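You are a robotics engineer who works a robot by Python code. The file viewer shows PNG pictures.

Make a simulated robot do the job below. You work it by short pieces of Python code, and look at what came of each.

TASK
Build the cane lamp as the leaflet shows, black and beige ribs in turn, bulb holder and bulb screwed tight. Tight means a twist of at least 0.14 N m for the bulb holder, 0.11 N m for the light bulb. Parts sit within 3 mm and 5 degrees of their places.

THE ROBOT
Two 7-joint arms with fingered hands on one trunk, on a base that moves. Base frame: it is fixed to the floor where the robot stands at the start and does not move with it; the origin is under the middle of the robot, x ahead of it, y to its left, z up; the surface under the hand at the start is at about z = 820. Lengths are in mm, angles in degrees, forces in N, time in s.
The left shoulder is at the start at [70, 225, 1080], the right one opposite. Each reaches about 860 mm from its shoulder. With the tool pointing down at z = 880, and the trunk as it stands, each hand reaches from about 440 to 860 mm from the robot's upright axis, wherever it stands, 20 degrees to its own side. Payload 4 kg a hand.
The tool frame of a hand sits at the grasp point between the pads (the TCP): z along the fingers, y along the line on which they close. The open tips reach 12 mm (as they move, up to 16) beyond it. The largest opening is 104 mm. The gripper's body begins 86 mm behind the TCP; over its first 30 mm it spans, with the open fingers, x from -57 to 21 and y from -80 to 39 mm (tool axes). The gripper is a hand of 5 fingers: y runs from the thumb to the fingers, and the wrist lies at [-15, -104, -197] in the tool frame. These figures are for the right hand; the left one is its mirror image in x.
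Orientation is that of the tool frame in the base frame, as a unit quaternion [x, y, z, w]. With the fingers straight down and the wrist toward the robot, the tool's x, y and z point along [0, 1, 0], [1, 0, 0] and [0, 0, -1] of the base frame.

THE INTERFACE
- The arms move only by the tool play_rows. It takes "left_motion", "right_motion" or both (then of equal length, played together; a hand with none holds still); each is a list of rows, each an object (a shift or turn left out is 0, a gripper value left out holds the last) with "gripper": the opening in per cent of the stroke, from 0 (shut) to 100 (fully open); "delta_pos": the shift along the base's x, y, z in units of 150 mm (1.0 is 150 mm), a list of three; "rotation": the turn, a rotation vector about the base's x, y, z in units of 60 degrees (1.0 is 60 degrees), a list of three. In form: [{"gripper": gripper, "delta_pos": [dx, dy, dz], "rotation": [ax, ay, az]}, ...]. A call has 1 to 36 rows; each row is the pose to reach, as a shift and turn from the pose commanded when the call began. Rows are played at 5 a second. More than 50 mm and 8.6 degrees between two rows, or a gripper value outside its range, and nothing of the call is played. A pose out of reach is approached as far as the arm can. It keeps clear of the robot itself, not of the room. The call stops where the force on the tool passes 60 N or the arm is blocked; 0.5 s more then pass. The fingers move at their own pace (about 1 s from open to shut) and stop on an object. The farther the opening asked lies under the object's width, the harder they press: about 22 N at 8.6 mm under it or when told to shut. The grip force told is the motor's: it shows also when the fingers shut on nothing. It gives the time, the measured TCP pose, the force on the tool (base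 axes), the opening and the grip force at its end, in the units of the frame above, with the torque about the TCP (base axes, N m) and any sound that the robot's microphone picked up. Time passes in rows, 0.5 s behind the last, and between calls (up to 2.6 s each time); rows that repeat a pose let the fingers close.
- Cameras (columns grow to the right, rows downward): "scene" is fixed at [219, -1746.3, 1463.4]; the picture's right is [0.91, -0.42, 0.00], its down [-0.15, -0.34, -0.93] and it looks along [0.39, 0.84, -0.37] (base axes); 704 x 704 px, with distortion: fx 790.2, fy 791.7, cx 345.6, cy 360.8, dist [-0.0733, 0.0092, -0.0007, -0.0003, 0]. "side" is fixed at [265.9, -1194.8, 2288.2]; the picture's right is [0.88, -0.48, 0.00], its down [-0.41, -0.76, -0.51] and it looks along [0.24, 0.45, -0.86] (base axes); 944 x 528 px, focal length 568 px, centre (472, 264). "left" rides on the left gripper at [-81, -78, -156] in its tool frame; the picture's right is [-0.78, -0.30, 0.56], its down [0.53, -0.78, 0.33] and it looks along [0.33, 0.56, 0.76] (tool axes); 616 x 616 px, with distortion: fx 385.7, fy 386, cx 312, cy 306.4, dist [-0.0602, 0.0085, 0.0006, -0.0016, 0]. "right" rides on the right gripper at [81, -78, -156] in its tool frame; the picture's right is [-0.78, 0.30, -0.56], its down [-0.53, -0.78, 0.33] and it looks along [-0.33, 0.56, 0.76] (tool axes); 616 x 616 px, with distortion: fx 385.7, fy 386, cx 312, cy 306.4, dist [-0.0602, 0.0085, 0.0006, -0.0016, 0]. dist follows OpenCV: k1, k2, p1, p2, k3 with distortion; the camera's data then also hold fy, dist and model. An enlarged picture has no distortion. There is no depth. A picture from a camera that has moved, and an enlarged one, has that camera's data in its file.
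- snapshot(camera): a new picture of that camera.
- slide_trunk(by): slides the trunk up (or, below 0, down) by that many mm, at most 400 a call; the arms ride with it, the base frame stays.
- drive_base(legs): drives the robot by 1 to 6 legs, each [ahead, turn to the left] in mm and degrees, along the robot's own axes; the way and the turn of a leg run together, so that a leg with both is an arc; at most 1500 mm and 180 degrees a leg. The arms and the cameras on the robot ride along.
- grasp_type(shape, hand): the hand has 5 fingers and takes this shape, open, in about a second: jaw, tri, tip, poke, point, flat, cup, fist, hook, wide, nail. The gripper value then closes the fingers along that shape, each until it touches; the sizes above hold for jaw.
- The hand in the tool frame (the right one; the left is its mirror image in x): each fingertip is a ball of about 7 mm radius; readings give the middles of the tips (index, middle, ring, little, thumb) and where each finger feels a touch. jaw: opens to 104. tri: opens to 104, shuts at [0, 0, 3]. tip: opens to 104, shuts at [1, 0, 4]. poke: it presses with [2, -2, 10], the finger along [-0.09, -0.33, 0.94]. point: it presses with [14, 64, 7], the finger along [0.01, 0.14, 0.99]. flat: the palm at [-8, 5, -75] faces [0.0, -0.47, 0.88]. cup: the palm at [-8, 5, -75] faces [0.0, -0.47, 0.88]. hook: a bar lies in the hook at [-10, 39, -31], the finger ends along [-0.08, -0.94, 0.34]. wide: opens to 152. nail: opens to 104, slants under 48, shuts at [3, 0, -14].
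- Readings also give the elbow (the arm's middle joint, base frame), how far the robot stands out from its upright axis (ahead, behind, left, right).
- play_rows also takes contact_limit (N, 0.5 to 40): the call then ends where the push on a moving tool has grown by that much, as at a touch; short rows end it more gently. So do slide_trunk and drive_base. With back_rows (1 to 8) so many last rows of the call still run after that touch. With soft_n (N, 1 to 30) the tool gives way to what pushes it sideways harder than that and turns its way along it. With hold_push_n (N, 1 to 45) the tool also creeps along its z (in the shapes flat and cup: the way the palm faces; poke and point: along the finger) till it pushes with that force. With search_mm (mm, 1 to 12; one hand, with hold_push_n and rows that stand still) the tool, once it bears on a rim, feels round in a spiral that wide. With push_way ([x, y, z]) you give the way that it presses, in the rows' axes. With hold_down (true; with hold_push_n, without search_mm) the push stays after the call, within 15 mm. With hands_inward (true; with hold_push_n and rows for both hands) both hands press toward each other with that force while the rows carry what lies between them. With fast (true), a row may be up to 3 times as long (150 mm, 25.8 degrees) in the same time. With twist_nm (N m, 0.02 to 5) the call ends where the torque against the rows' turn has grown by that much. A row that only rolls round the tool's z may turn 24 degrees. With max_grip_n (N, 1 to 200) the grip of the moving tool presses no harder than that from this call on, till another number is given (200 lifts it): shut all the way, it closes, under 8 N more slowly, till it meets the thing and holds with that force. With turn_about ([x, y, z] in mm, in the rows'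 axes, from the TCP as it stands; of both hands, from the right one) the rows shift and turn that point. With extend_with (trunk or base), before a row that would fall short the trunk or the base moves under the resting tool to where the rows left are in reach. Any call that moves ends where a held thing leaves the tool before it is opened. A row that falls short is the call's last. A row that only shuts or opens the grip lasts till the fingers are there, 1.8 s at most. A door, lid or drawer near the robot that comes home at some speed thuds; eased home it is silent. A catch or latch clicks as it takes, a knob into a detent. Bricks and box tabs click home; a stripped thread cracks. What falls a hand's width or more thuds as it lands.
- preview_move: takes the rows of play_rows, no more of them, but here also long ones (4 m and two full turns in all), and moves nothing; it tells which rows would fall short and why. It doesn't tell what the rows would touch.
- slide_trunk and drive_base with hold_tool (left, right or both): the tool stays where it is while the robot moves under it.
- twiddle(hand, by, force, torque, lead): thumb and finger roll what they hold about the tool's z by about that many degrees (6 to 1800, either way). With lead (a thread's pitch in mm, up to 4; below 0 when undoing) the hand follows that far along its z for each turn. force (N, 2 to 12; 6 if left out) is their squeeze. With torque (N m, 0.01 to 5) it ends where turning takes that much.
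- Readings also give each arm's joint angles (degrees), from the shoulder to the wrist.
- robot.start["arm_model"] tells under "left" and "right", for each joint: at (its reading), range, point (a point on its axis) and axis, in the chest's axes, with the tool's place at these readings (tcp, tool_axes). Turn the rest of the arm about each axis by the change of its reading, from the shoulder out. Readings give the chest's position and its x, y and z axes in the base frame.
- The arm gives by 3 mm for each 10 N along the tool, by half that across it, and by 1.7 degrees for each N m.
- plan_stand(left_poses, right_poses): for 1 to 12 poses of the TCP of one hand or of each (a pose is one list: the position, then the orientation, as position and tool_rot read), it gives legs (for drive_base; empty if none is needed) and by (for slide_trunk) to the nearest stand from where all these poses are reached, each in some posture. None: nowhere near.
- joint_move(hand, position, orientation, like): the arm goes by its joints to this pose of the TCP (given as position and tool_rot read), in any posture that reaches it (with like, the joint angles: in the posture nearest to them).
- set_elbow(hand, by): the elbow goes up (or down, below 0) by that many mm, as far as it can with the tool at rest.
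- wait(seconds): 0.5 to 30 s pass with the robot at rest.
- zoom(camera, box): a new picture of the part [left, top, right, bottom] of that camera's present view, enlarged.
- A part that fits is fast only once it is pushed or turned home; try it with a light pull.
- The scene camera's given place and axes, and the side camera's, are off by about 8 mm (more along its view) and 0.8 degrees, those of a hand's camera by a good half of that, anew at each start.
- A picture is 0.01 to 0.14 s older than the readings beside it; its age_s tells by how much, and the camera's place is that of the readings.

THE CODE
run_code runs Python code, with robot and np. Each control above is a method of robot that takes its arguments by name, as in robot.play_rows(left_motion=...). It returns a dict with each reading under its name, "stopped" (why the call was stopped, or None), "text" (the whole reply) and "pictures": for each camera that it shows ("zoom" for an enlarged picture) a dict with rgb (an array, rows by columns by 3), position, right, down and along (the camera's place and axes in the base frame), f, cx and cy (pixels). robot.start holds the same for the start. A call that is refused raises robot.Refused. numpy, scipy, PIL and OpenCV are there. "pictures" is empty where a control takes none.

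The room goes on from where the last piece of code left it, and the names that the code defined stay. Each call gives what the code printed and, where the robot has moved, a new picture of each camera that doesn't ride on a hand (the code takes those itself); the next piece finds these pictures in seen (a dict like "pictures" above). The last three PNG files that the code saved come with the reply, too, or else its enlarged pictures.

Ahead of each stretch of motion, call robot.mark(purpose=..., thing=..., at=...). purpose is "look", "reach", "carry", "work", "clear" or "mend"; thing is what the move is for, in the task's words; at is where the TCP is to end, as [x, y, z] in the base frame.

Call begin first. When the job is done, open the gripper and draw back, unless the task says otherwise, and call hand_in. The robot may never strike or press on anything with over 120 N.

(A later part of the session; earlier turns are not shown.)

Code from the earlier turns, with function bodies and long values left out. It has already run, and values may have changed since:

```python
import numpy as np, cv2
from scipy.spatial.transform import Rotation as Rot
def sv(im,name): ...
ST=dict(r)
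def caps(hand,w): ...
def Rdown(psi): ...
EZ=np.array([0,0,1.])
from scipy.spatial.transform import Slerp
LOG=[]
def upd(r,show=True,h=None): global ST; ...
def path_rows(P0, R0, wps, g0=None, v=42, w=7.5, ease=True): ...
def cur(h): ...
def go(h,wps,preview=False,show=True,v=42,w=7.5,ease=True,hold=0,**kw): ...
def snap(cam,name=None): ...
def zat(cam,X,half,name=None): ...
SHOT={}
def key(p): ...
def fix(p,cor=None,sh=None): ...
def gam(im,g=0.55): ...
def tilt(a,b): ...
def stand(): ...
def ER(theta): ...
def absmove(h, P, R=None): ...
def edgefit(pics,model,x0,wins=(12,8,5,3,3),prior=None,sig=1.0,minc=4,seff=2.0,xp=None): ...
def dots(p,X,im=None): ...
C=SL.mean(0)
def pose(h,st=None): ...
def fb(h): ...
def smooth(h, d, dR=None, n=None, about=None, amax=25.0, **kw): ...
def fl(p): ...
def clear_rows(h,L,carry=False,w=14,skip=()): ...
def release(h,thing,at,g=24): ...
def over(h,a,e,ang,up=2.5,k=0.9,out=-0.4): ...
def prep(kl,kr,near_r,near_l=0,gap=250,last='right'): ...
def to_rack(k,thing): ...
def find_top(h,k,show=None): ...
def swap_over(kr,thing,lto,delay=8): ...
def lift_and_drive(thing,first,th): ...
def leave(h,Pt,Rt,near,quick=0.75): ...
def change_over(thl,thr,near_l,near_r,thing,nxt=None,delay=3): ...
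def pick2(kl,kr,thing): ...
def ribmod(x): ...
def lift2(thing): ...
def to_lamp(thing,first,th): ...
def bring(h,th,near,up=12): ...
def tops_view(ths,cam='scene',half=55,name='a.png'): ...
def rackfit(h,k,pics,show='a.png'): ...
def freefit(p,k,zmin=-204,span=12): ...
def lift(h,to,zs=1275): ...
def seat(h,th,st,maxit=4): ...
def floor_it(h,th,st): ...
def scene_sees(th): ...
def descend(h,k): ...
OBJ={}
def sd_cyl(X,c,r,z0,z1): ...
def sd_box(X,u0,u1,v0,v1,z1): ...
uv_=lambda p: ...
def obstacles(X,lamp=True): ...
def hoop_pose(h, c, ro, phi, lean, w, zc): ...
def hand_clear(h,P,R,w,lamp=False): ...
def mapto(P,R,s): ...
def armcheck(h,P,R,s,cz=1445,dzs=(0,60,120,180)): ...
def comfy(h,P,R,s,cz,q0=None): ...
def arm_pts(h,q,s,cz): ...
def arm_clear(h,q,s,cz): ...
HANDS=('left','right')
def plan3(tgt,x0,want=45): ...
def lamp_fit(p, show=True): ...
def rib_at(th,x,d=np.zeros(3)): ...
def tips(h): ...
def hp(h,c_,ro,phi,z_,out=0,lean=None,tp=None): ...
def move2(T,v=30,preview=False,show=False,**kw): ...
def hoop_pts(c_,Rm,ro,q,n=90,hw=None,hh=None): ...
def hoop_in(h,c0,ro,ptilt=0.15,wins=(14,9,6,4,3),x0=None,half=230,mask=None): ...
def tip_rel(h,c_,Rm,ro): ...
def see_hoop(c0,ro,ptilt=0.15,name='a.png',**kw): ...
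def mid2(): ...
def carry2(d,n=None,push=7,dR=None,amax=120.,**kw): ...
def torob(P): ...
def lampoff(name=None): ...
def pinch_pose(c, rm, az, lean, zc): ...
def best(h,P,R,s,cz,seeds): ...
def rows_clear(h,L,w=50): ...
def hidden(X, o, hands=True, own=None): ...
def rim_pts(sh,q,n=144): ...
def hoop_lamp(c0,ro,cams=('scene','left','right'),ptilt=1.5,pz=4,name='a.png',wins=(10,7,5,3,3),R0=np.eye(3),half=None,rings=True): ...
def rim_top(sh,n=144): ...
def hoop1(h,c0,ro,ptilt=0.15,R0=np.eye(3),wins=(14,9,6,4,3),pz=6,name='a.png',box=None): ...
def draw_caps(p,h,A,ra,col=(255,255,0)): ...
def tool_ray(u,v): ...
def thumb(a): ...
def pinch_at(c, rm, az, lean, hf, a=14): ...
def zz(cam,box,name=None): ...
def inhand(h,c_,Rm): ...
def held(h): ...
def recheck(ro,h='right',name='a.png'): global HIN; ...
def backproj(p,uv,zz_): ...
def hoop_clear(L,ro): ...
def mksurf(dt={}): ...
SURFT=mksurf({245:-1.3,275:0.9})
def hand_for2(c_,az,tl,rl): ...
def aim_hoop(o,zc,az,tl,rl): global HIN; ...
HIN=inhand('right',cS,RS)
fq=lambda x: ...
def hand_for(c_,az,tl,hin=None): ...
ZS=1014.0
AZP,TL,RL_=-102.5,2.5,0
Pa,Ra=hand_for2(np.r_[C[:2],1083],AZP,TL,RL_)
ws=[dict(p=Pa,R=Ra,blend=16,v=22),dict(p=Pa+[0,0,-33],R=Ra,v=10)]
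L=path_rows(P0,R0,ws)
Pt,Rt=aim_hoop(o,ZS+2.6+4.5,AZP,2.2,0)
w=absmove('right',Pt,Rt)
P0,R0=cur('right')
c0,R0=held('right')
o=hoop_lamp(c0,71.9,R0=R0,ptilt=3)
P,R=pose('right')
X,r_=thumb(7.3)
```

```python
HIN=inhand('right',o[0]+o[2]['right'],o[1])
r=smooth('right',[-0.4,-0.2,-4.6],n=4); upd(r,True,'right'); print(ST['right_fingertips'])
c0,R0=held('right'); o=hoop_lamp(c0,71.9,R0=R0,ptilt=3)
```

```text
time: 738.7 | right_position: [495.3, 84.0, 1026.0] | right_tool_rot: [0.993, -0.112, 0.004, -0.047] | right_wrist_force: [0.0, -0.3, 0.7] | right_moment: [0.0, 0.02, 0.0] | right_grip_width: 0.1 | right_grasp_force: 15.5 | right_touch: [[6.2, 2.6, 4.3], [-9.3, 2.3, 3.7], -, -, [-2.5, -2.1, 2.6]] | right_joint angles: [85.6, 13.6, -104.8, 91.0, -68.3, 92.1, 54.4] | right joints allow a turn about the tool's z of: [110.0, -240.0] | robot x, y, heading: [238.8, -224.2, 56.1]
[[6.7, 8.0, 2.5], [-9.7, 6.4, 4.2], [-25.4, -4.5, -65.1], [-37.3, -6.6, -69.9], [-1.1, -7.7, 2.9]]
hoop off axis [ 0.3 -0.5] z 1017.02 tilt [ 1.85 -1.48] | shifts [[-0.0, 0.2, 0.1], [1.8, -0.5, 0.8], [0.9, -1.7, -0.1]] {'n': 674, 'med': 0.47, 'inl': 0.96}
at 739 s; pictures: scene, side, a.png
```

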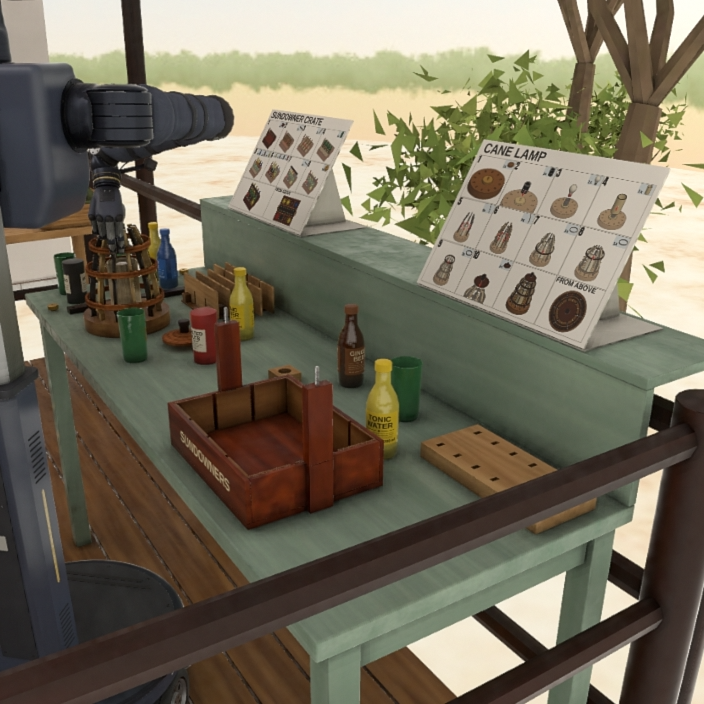

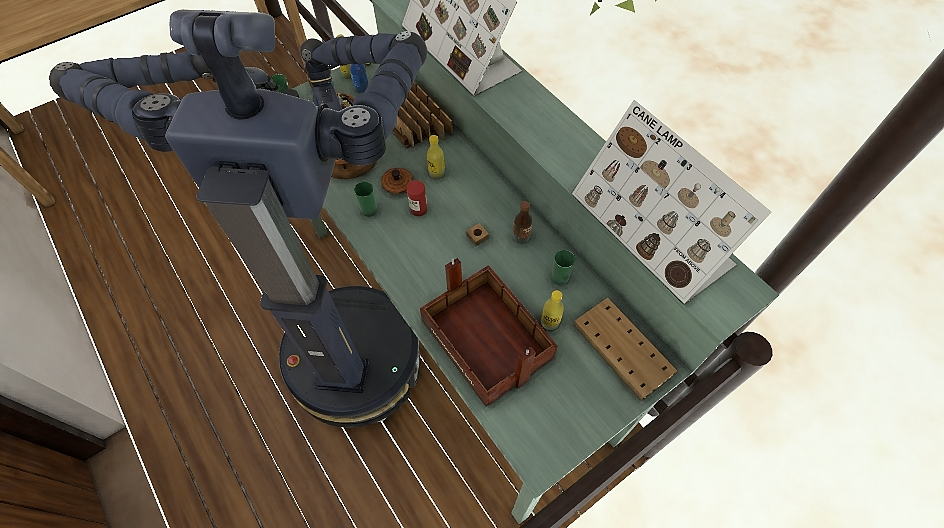

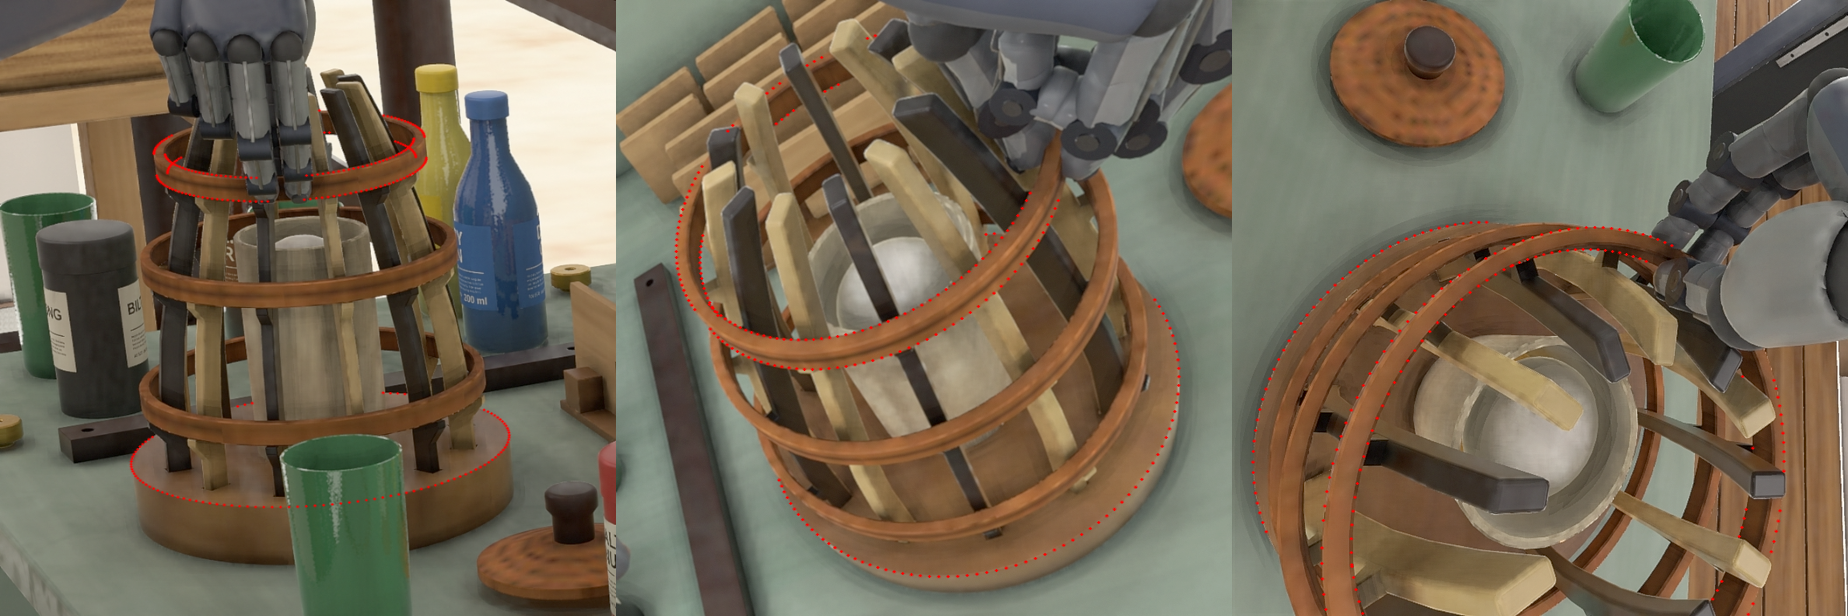

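```python
release('right','small hoop',pose('right')[0]+[0,0,70]+25*ER(AZP),g=9.5); print(ST.get('right_touch') if 'right_touch' in LOG[-1] else 'no touch')
o=hoop_lamp(np.r_[C[:2],1014.2],71.9,ptilt=2)
kn=np.array([608.2,-32.5,850]); pc=zat('right',kn,85); ps=zat('scene',kn,26); pd=zat('side',kn,18)
sv(np.hstack([gam(pc['rgb'],0.65),cv2.resize(gam(ps['rgb'],0.65),(616,616)),cv2.resize(gam(pd['rgb'],0.65)[:,208:736],(616,616))]),'b.png')
```

```text
opened 8.0 [0.4, -0.1, -0.1] [495.2, 84.2, 1025.8] [9.6, 10.1, 4.3] [0.9, -13.4, 4.5]
no touch
hoop off axis [-0.66 -0.31] z 1014.45 tilt [ 0.49 -0.05] | shifts [[-0.0, 0.0, 0.2], [1.6, -0.5, 0.8], [0.9, -1.5, -0.1]] {'n': 673, 'med': 0.46, 'inl': 0.94}
at 740 s; pictures: scene, side, a.png, b.png
```

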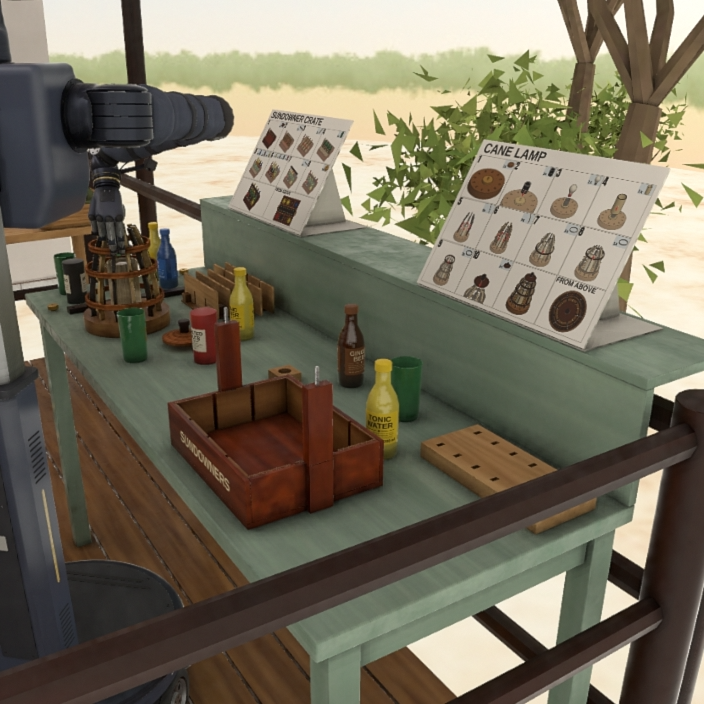

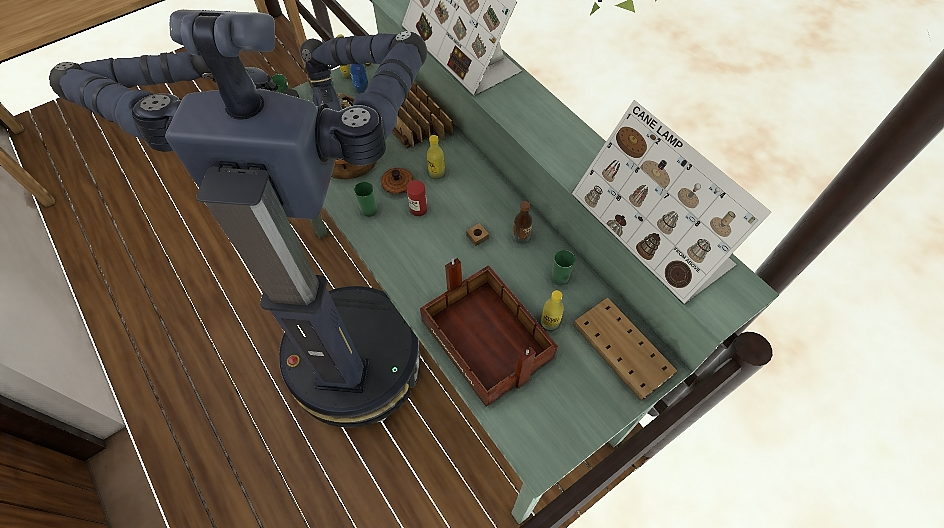

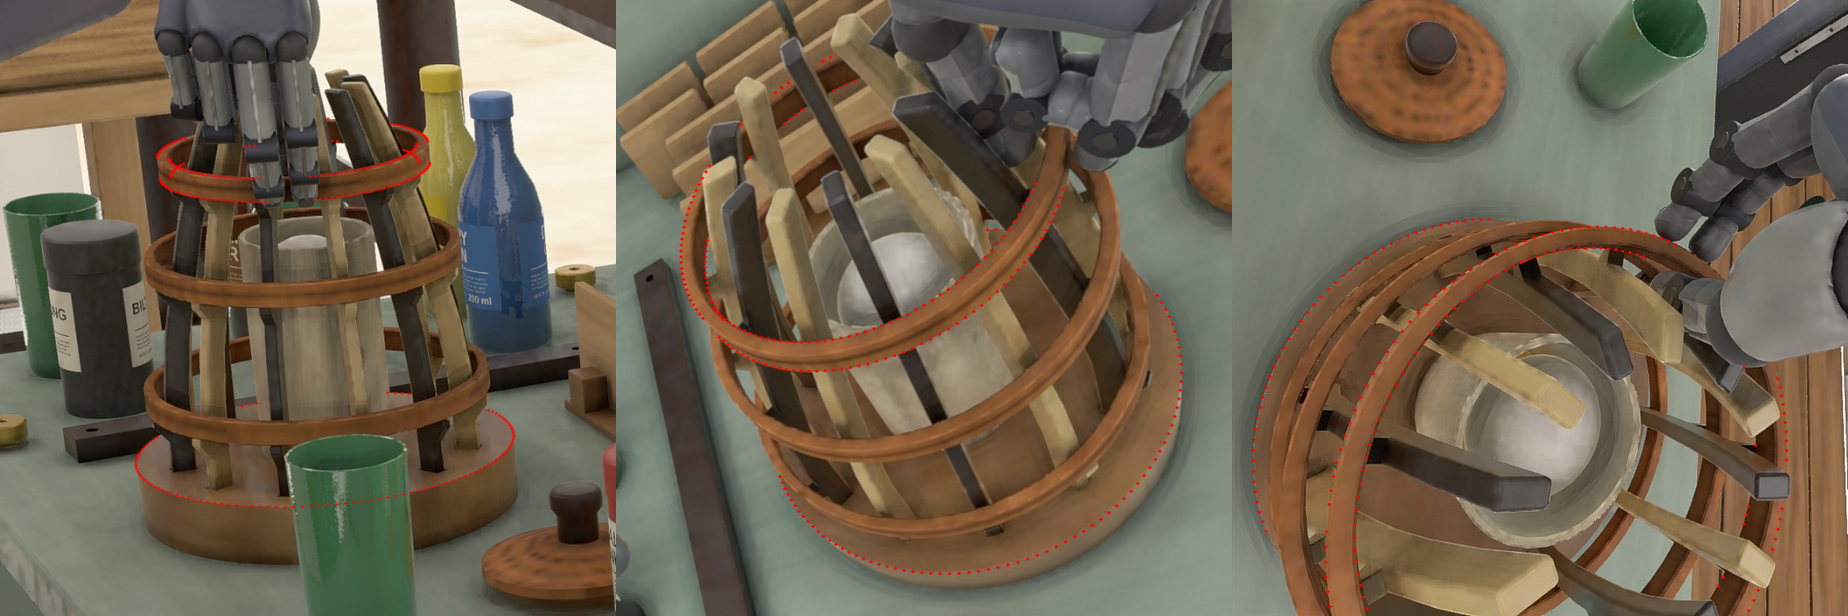

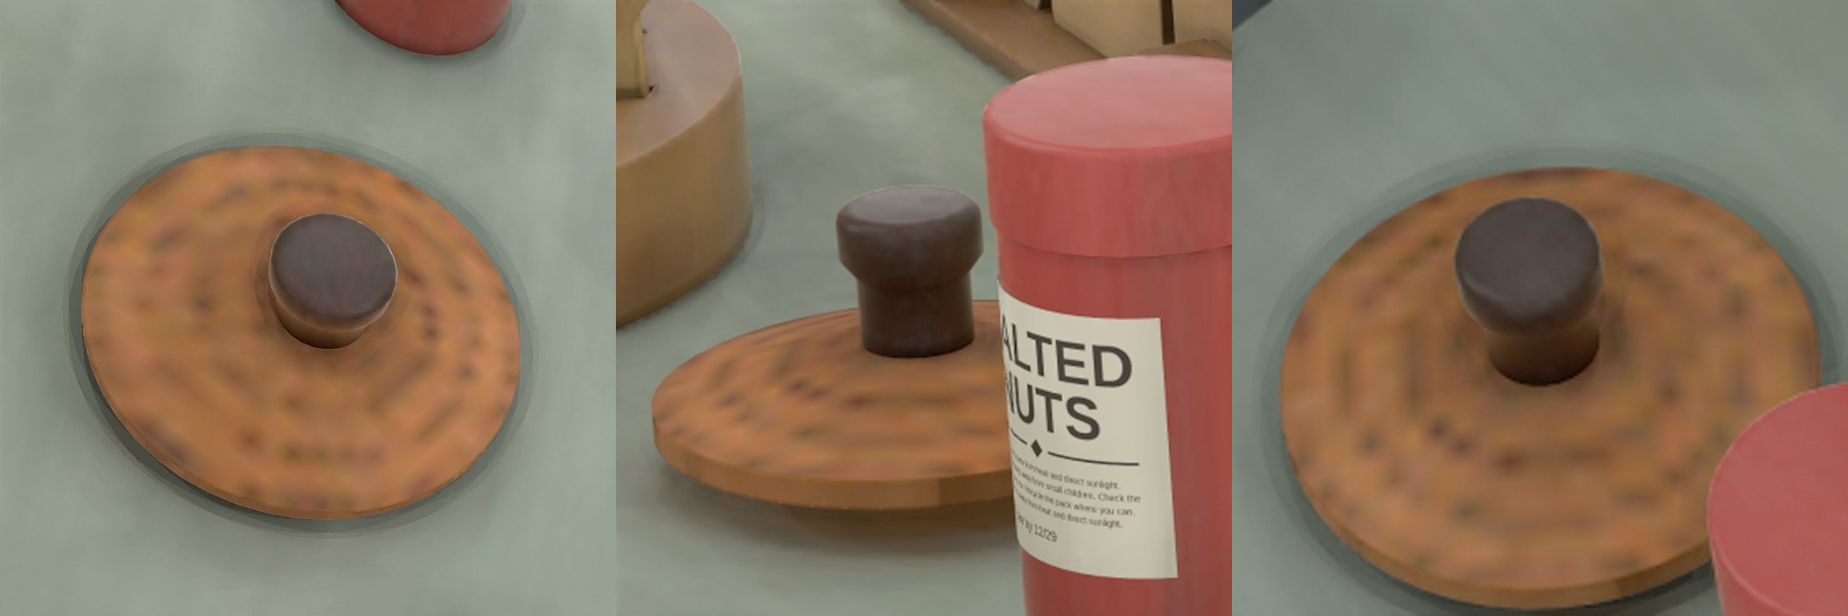

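```python
RINGS=[(884.5,94),(959.5,85),(1014.2,72)]
def circ_sil(c_,Rm,r_,z0,z1,q,n=48):
    o_=Rm.T@(q['position']-c_); th=np.linspace(0,2*np.pi,n,endpoint=False); cs=np.c_[np.cos(th),np.sin(th),0*th]; tn=np.c_[-np.sin(th),np.cos(th),0*th]; near=(cs@o_)>r_
    return c_+(cs*r_+np.where(near,z0,z1)[:,None]*EZ)@Rm.T,tn@Rm.T,near
def md(x,q):
    c_=np.r_[608.2+x[0],-32.5+x[1],0]; X1,T1,n1=circ_sil(c_,np.eye(3),52+x[2],829+x[3],835+x[4],q,72); X2,T2,n2=circ_sil(c_,np.eye(3),14.2+x[5],860,870+x[6],q,36)
    M=np.r_[np.ones(72,bool),~n2]; X=np.vstack([X1,X2])
    if q['cam']!='right':
        dd=q['position']-X; t=np.linspace(0,0.2,60); M&=~np.array([(sd_cyl(x_+d_*t[:,None],OBJ['can'],34,800,936)<0).any() for x_,d_ in zip(X,dd)])
    return X,np.vstack([T1,T2]),M
for p in (pc,ps,pd): SHOT.pop(key(p),None)
xc,inf=edgefit([pc,ps,pd],md,np.zeros(7),wins=(16,12,8,5,3,3),prior=np.array([4,4,3,4,4,2,3.]),minc=3); print(xc.round(2),inf)
ims=[dots(p,md(xc,fix(p))[0][md(xc,fix(p))[2]],gam(p['rgb'],0.65)) for p in (pc,ps,pd)]
sv(np.hstack([ims[0],cv2.resize(ims[1],(616,616)),cv2.resize(ims[2][:,208:736],(616,616))]),'b.png')
KN=np.r_[608.2+xc[0],-32.5+xc[1],870+xc[6]]; s=stand(); SEED2=[[80,20,-100,90,-90,80,j] for j in (-80,0,80)]
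for az in range(-120,100,20):
    R=Rdown(az); P=KN+[0,0,-2]; A,ra=caps('right',45); X=P+A@R.T; D=obstacles(X,False); D.pop('cap'); D['lamp']=np.minimum(SURFT.query(X)[0],sd_cyl(X,C,85,800,1027)); k_=min(D,key=lambda n:(D[n]-ra).min())
    print(az,round((D[k_]-ra).min()),k_,best('right',P,R,s,s[3],SEED2),best('right',np.r_[C[:2],1128],R,s,s[3],SEED2))
```

```text
[-1.14 -3.38  0.15  1.31  0.89 -0.78  2.75] {'n': 210, 'med': 0.77, 'inl': 0.8}
-120 38 lamp (33, 100, [71, 34, -114, 89, -76, 79, 47]) (9, 0, [90, 8, -95, 69, -56, 106, 60])
-100 14 lamp (30, 100, [72, 30, -117, 90, -83, 84, 37]) (1, 0, [90, 4, -95, 68, -63, 114, 44])
-80 -1 lamp (27, 100, [72, 27, -119, 94, -92, 88, 27]) (-4, 0, [90, 1, -95, 70, -71, 119, 29])
-60 1 lamp (24, 100, [73, 25, -121, 99, -102, 91, 18]) (-7, 0, [90, 0, -94, 76, -81, 122, 14])
-40 3 lamp (22, 100, [73, 25, -125, 105, -114, 93, 9]) (-8, 0, [90, 1, -94, 84, -90, 123, -2])
-20 -12 lamp (19, 100, [73, 26, -128, 111, -127, 94, -2]) (-6, 0, [90, 3, -94, 93, -100, 121, -17])
0 -3 lamp (16, 100, [73, 28, -131, 116, -142, 93, -14]) (-3, 0, [90, 7, -94, 102, -110, 118, -33])
20 30 lamp (6, 100, [72, 34, -134, 121, -158, 89, -29]) (4, 0, [90, 12, -94, 110, -119, 111, -50])
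40 49 yellow (-6, 50, [84, 27, -153, 123, -168, 77, -28]) (13, 0, [90, 18, -95, 117, -126, 102, -67])
60 45 yellow (-19, 200, [9, 55, -61, 124, -183, 62, -108]) (22, 0, [90, 25, -95, 122, -129, 88, -85])
80 41 can (-4, 200, [-1, 55, -45, 122, -168, 47, -140]) (21, 100, [69, 29, -73, 123, -135, 88, -119])
at 740 s; pictures: b.png
```

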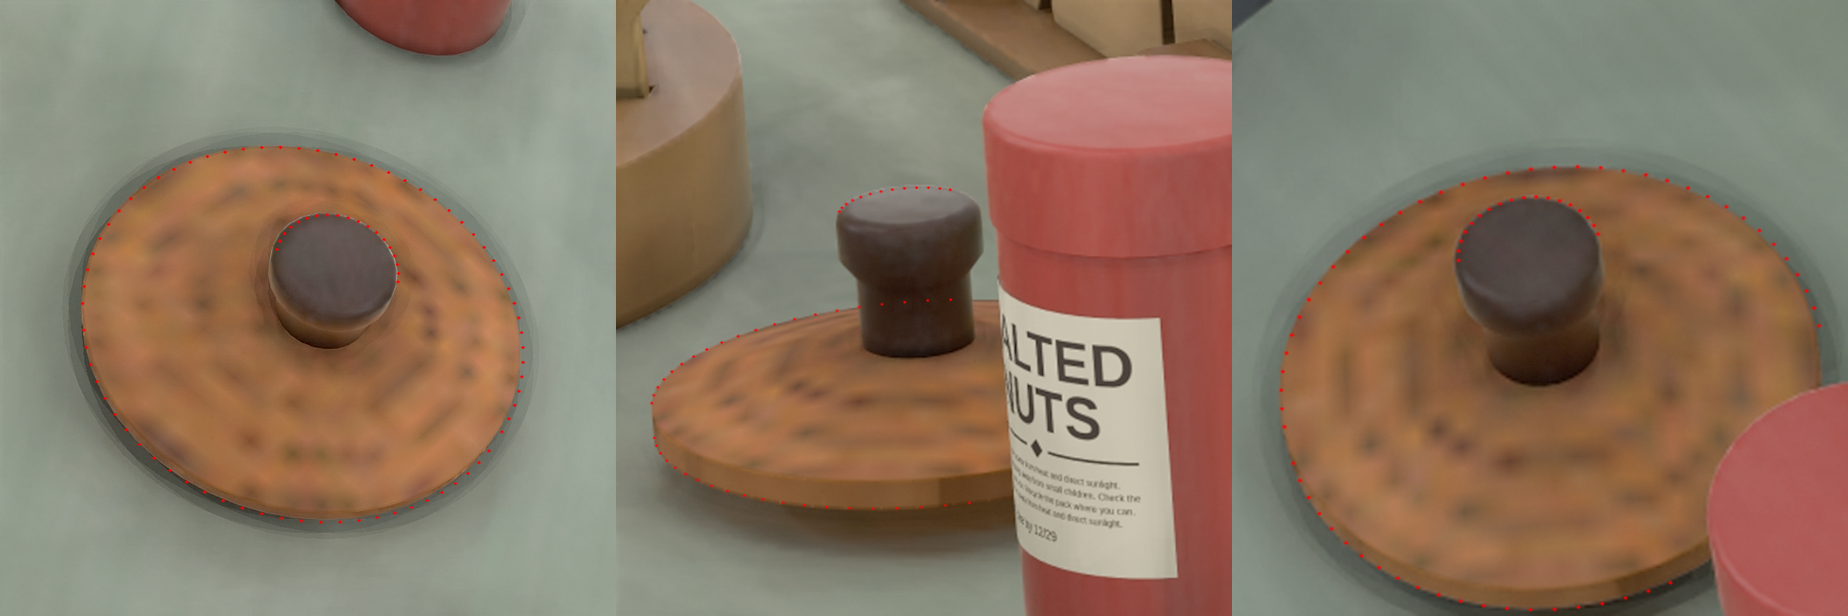

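```python
KN=np.array([607.2,-35.0,872.3])
def obs2(X):
    D=obstacles(X,False); D.pop('cap'); D['lamp']=np.minimum.reduce([SURFT.query(X)[0],sd_cyl(X,C,72,800,1027),sd_cyl(X,C,85,800,972),sd_cyl(X,C,94,800,897),sd_cyl(X,C,104,800,854)]); return D
def clr2(h,P,R,w):
    A,ra=caps(h,w); D=obs2(P+A@R.T); k_=min(D,key=lambda n:(D[n]-ra).min()); return round(float((D[k_]-ra).min())),k_
for az in range(-180,-115,10):
    R=Rdown(az); P=KN+[0,0,-2]
    print(az,clr2('right',P,R,45),best('right',P,R,s,s[3],SEED2),best('right',np.r_[C[:2],1128],R,s,s[3],SEED2))
```

```text
-180 (24, 'yellow') (43, 150, [46, 52, -81, 95, -80, 64, 86]) (45, 0, [90, 27, -94, 89, -55, 70, 111])
-170 (33, 'yellow') (46, 150, [49, 49, -84, 93, -79, 69, 79]) (39, 0, [90, 24, -94, 85, -53, 76, 101])
-160 (34, 'yellow') (41, 150, [51, 47, -86, 91, -80, 74, 72]) (32, 0, [90, 20, -94, 80, -52, 83, 92])
-150 (29, 'yellow') (36, 100, [69, 42, -111, 89, -68, 67, 62]) (26, 0, [90, 17, -95, 77, -52, 89, 84])
-140 (29, 'yellow') (35, 100, [70, 39, -112, 89, -70, 72, 57]) (20, 0, [90, 14, -95, 73, -53, 95, 76])
-130 (33, 'yellow') (34, 100, [70, 37, -113, 88, -73, 75, 52]) (14, 0, [90, 11, -95, 71, -54, 101, 68])
-120 (42, 'yellow') (33, 100, [71, 34, -114, 88, -76, 79, 46]) (9, 0, [90, 8, -95, 69, -56, 106, 60])
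at 740 s; pictures: none, as the robot has not moved
```

```python
AZC=-160; Rc_=Rdown(AZC); Ph=KN+[0,0,32]
P0,R0=cur('right'); sl=Slerp([0,1],Rot.from_matrix([R0,Rc_]))
P2=P0+[0,0,34]+22*ER(-100)
ws=[dict(p=P0+[0,0,13],R=R0,v=5,blend=4),dict(p=P2,R=R0,v=14,blend=14),dict(p=P2+[25,-45,8],R=sl(0.1).as_matrix(),v=28,blend=25),dict(p=np.r_[Ph[:2]+[-8,0],1020],R=sl(0.75).as_matrix(),v=34,blend=50,g=44),dict(p=Ph,R=Rc_,v=28,g=44)]
L=path_rows(P0,R0,ws); X,r_=thumb(13); print(len(L),[round(float((SURFT.query(p_+X@R_.T)[0]-r_).min()),1) for p_,R_,_ in L][:8],[clr2('right',p_,R_,12 if g_ is None else 45) for p_,R_,g_ in L][5:],[g_ for _,_,g_ in L])
go('right',ws,preview=True)
```

```text
17 [2.3, 2.6, 3.4, 10.4, 22.0, 40.0, 62.6, 72.7] [(34, 'lamp'), (51, 'lamp'), (53, 'lamp'), (64, 'lamp'), (78, 'lamp'), (80, 'lamp'), (82, 'lamp'), (83, 'lamp'), (72, 'cup'), (66, 'cup'), (65, 'cup'), (59, 'yellow')] [None, None, None, None, None, None, None, 44, 44, 44, 44, 44, 44, 44, 44, 44, 44]
17 rows; every row is in reach
right fingertips at the last pose, as now bent (base frame): [[601.0, -46.0, 900.0], [594.0, -29.0, 900.0], [606.0, -8.0, 963.0], [603.0, 4.0, 969.0], [621.0, -29.0, 900.0]]
at 740 s; pictures: scene, side
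```

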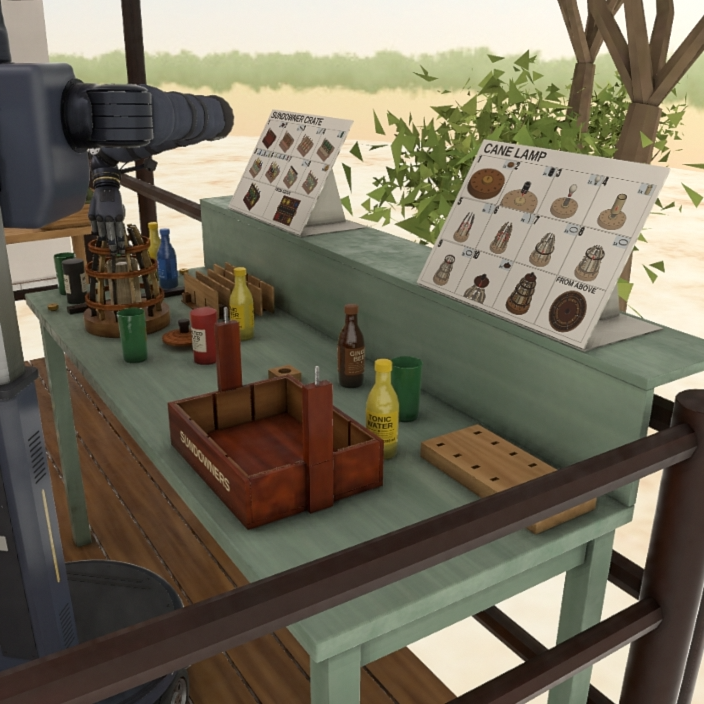

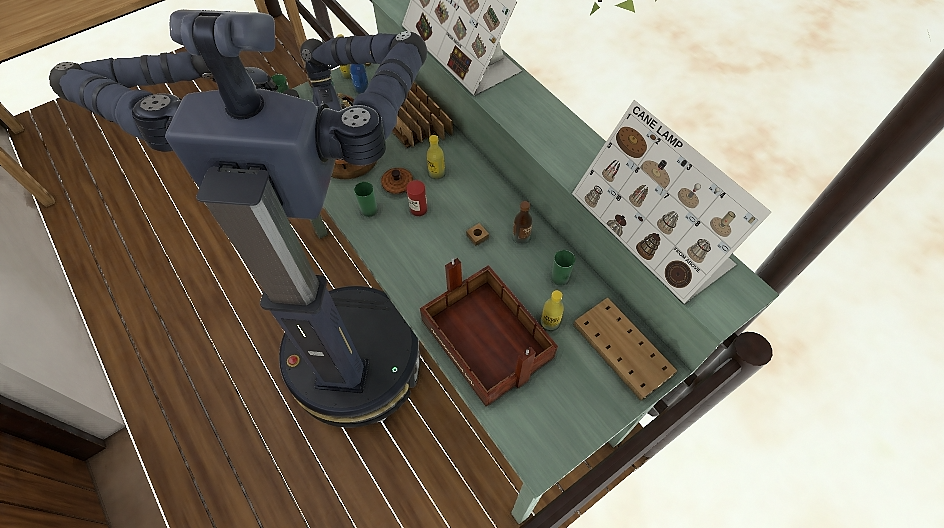

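```python
P3=P2+[12,-22,6]
robot.mark(purpose='clear',thing='small hoop',at=fl(P3))
r=go('right',ws[:2]+[dict(p=P3,R=R0,v=22)],show=False); print(r['stopped'])
robot.mark(purpose='reach',thing='cap',at=fl(KN+[0,0,-2]))
r=go('right',[dict(p=np.r_[Ph[:2]+[-8,0],1030],R=sl(0.75).as_matrix(),v=34,blend=60,g=44),dict(p=Ph,R=Rc_,v=28,g=44)]); print(ST['right_fingertips'])
o=hoop_lamp(np.r_[C[:2],1014.2],71.9,cams=('scene','left'),ptilt=1,name=None)
def cap_pts(c_,Rm,q):
    # c_: middle of the disc's underside
    X1,T1,n1=circ_sil(c_,Rm,52.1,0.2,5.6,q,96); X2,T2,n2=circ_sil(c_,Rm,13.6,30,42.0,q,36)
    return np.vstack([X1,X2]),np.vstack([T1,T2]),np.r_[np.ones(96,bool),~n2]
def cap1(c0,R0=np.eye(3),ptilt=0.2,h='right',name='a.png',wins=(14,9,6,4,3)):
    p=zat(h,c0+[0,0,10],150); SHOT.pop(key(p),None); q=fix(p); X,_,M=cap_pts(c0,R0,q); M&=~hidden(X,q['position'])
    md=lambda x,q:(*cap_pts(c0+x[:3],tilt(x[3],x[4])@R0,q)[:2],M)
    x,inf=edgefit([p],md,np.zeros(5),wins=wins,prior=np.array([5,5,4,ptilt,ptilt]),minc=3); c_,Rm=c0+x[:3],tilt(x[3],x[4])@R0
    if name: sv(dots(p,md(x,q)[0][M],gam(p['rgb'],0.7)),name)
    P,R=pose(h); print('cap',c_.round(2),'tilt',np.degrees(Rot.from_matrix(Rm).as_rotvec())[:2].round(2),inf,'knob top in tool',(R.T@(c_+42*Rm[:,2]-P)).round(1)); return c_,Rm
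cC,RC_=cap1(KN-[0,0,42])
```

```text
None
time: 744.8 | right_position: [607.0, -33.9, 904.4] | right_tool_rot: [0.819, -0.574, -0.001, 0.0] | right_wrist_force: [-0.7, -0.8, -0.7] | right_moment: [0.01, -0.01, 0.01] | right_grip_width: 45.4 | right_grasp_force: 0.1 | right_joint angles: [72.0, 47.6, -110.3, 96.4, -66.3, 64.2, 71.7] | right joints allow a turn about the tool's z of: [60.0, -190.0] | robot x, y, heading: [238.8, -224.2, 56.1]
[[9.5, 30.2, 4.4], [-8.4, 30.2, 3.8], [-24.5, -6.5, -55.9], [-36.5, -7.5, -62.2], [-0.1, -30.6, 2.8]]
hoop off axis [-1.35 -0.77] z 1014.5 tilt [ 0.16 -0.01] | shifts [[0.5, -0.6, 0.4], [1.4, -0.7, 1.8]] {'n': 574, 'med': 0.49, 'inl': 0.94}
cap [606.43 -35.63 828.96] tilt [-0.   -0.02] {'n': 98, 'med': 0.24, 'inl': 1.0} knob top in tool [ 1.6  0.6 32.9]
at 745 s; pictures: scene, side, a.png
```

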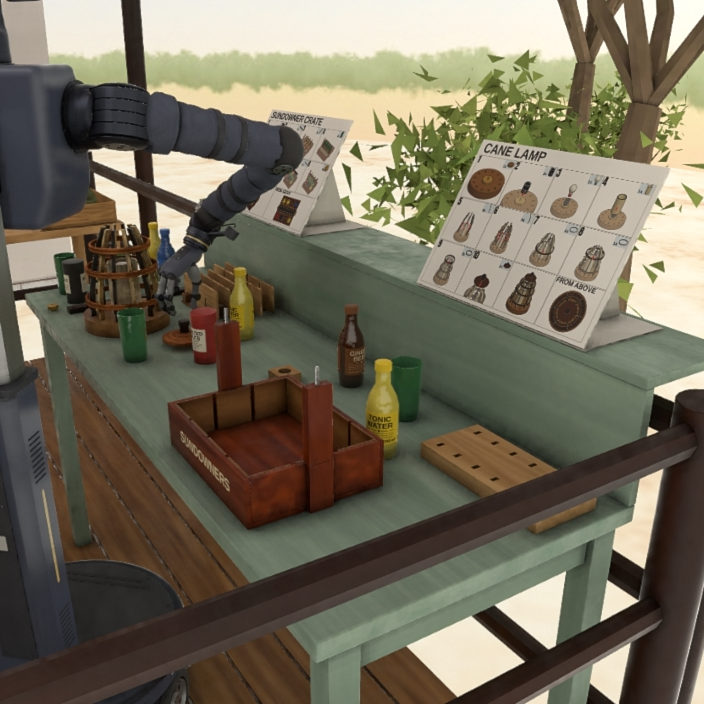

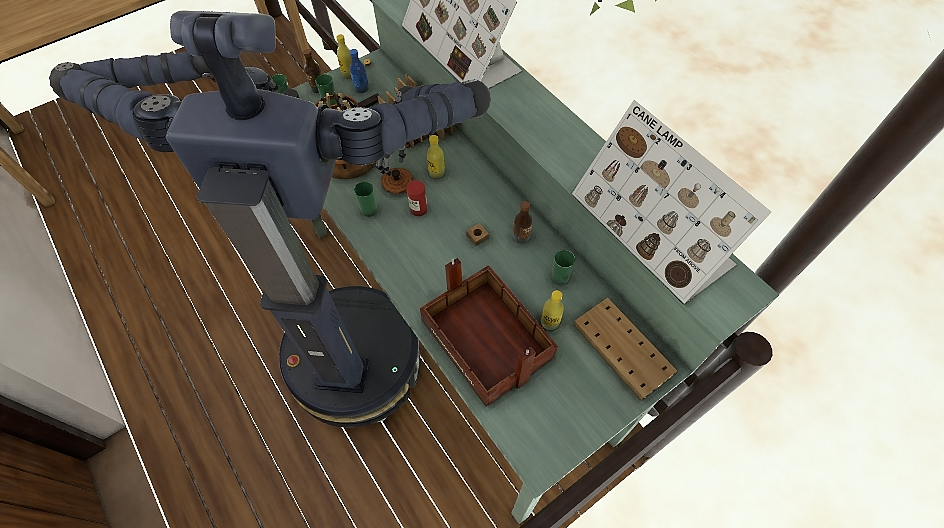

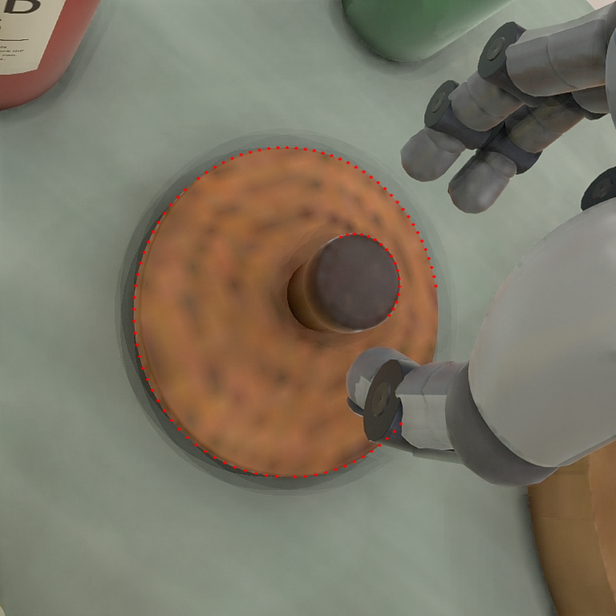

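```python
P,R=pose('right'); Pt=cC+[0,0,42]-Rc_@[0.2,0.8,-4.0]; w=absmove('right',Pt,Rc_)
r=go('right',[dict(p=w['p'],R=w['R'],v=12)],show=False); print(r['stopped'])
cC,RC_=cap1(cC,name=None)
r=robot.play_rows(right_motion=[{'gripper':0}]*2,max_grip_n=12); upd(r,True,'right'); print(ST['right_fingertips'])
cC,RC_=cap1(cC,ptilt=1.5,name=None); HIN=inhand('right',cC,RC_)
p=zat('scene',cC+[0,0,30],30); p1=zat('right',cC+[0,0,20],130); sv(np.hstack([cv2.resize(gam(p['rgb'],0.6),(616,616)),gam(p1['rgb'],0.6)]),'a.png')
```

```text
None
cap [606.11 -35.04 828.2 ] tilt [-0.02 -0.  ] {'n': 84, 'med': 0.25, 'inl': 0.99} knob top in tool [ 0.1  1.6 -4.1]
time: 747.8 | right_position: [608.4, -34.4, 867.6] | right_tool_rot: [0.819, -0.574, 0.0, -0.001] | right_wrist_force: [0.6, 0.4, 0.2] | right_mean force: [-0.1, -0.04, -0.01] | right_moment: [0.02, 0.03, 0.0] | right_grip_width: 22.9 | right_grasp_force: 8.0 | right_touch: [[6.7, 12.1, 3.2], [-6.8, 11.5, 3.6], -, -, [0.2, -13.6, 2.8]] | right_joint angles: [67.8, 45.0, -110.5, 90.9, -66.8, 62.2, 68.1] | right joints allow a turn about the tool's z of: [60.0, -190.0] | robot x, y, heading: [238.8, -224.2, 56.1]
[[9.2, 16.6, 4.3], [-9.1, 15.1, 3.4], [-24.5, -7.5, -58.7], [-35.9, -7.3, -65.3], [-0.6, -20.2, 1.5]]
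cap [608.13 -35.07 828.46] tilt [0.26 0.1 ] {'n': 76, 'med': 0.13, 'inl': 0.95} knob top in tool [ 1.1 -0.1 -4.1]
at 748 s; pictures: scene, side, a.png
```

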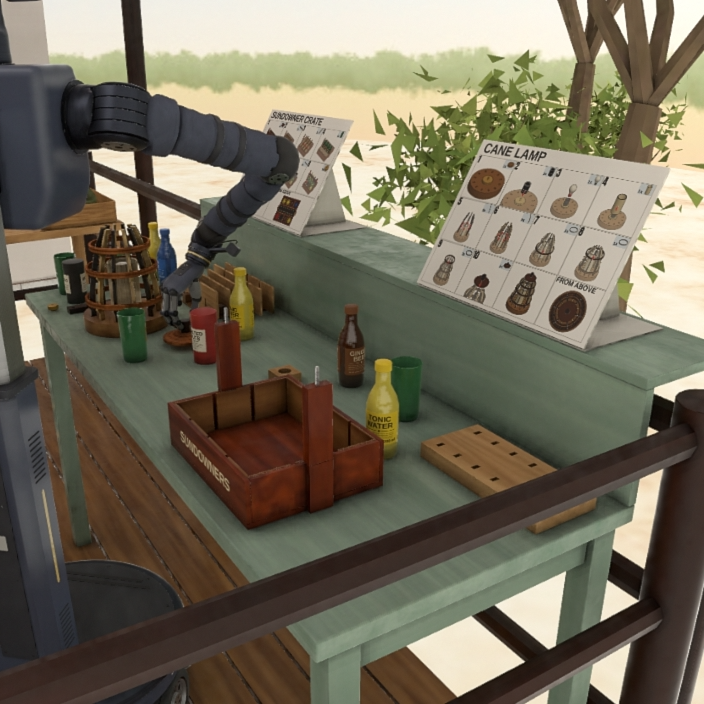

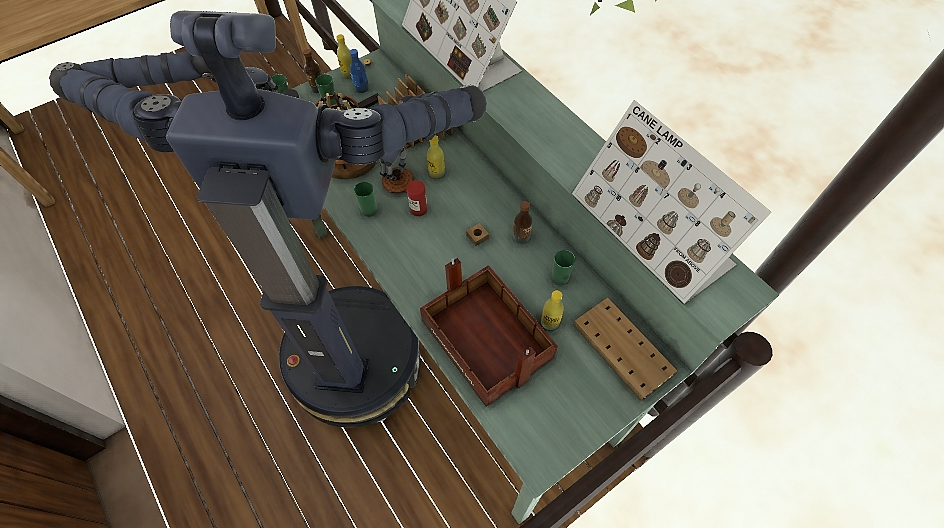

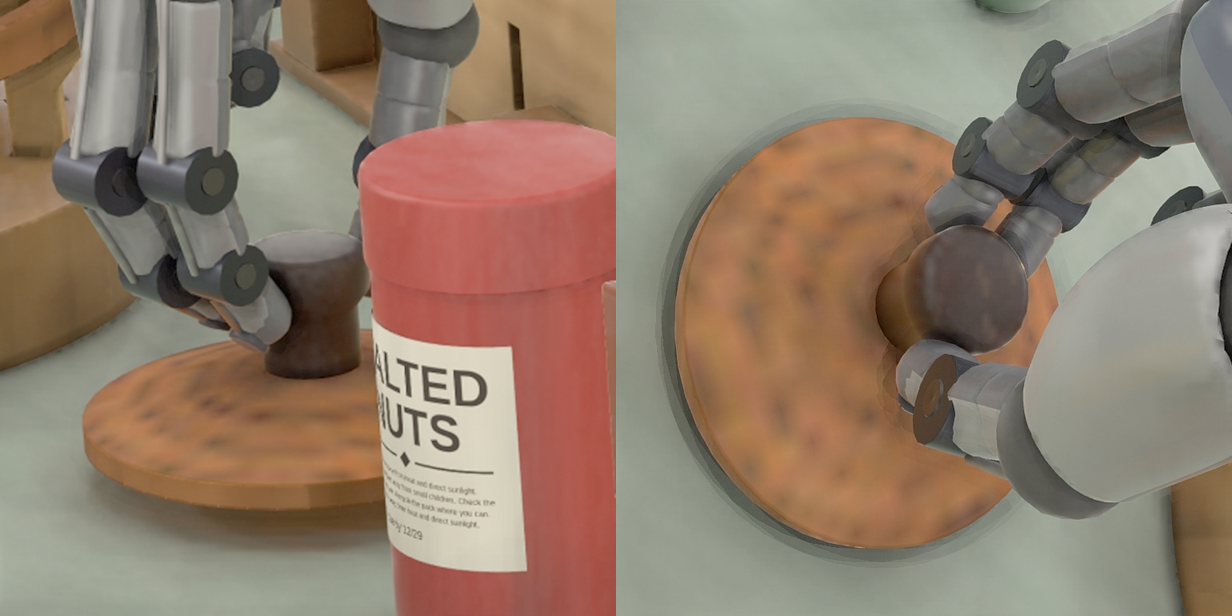

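```python
robot.mark(purpose='carry',thing='cap',at=[round(float(C[0]),1),round(float(C[1]),1),1099.])
P0,R0=cur('right'); P,R=pose('right'); dP=np.r_[C[:2],1090]-cC; Pa=P0+dP
ws=[dict(p=P0+[0,0,25],R=R0,v=10,blend=10),dict(p=P0+dP*[.12,.12,0]+[0,0,dP[2]+4],R=R0,blend=85,v=30),dict(p=Pa,R=R0,v=24)]
L=path_rows(P0,R0,ws); th=np.linspace(0,2*np.pi,36,endpoint=False); Xl=np.vstack([np.c_[52*np.cos(th),52*np.sin(th),0*th],np.c_[35*np.cos(th),35*np.sin(th),0*th-10]])
cl=[round(float(min(v_.min() for v_ in obs2(cC+p_-P0+Xl).values()))) for p_,_,_ in L]; print(cl,min(clr2('right',p_,R_,25) for p_,R_,_ in L))
assert min(cl)>14
r=go('right',ws); print(ST['right_fingertips'])
c0,R0=held('right'); cC,RC_=cap1(c0,R0,ptilt=3,name=None); HIN=inhand('right',cC,RC_)
pC=zat('scene',cC+[0,0,-10],36); sv(gam(pC['rgb'],0.55),'a.png'); sv(np.hstack([gam(snap(h)['rgb'],0.7) for h in HANDS]),'b.png')
```

```text
[49, 49, 49, 51, 54, 54, 64, 64, 71, 66, 63, 59, 43, 32, 21, 20, 20, 19, 19] (34, 'yellow')
time: 752.1 | right_position: [509.2, 153.5, 1126.8] | right_tool_rot: [0.819, -0.574, 0.0, 0.0] | right_wrist_force: [0.1, -0.7, -1.3] | right_moment: [0.01, 0.05, 0.02] | right_grip_width: 20.6 | right_grasp_force: 11.8 | right_touch: [[7.8, 11.6, 3.1], [-5.6, 11.0, 4.0], -, -, [0.2, -14.2, 3.8]] | right_joint angles: [92.7, 20.3, -97.8, 80.9, -49.1, 81.0, 91.2] | right joints allow a turn about the tool's z of: [80.0, -280.0] | robot x, y, heading: [238.8, -224.2, 56.1]
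[[10.5, 16.0, 3.2], [-8.1, 15.0, 4.3], [-25.6, -3.9, -66.0], [-37.3, -6.4, -69.9], [-0.1, -20.3, 2.6]]
cap [ 508.84  152.79 1087.68] tilt [-1.86  0.25] {'n': 75, 'med': 0.24, 'inl': 0.95} knob top in tool [ 1.  -0.6 -3.8]
at 752 s; pictures: scene, side, a.png, b.png
```

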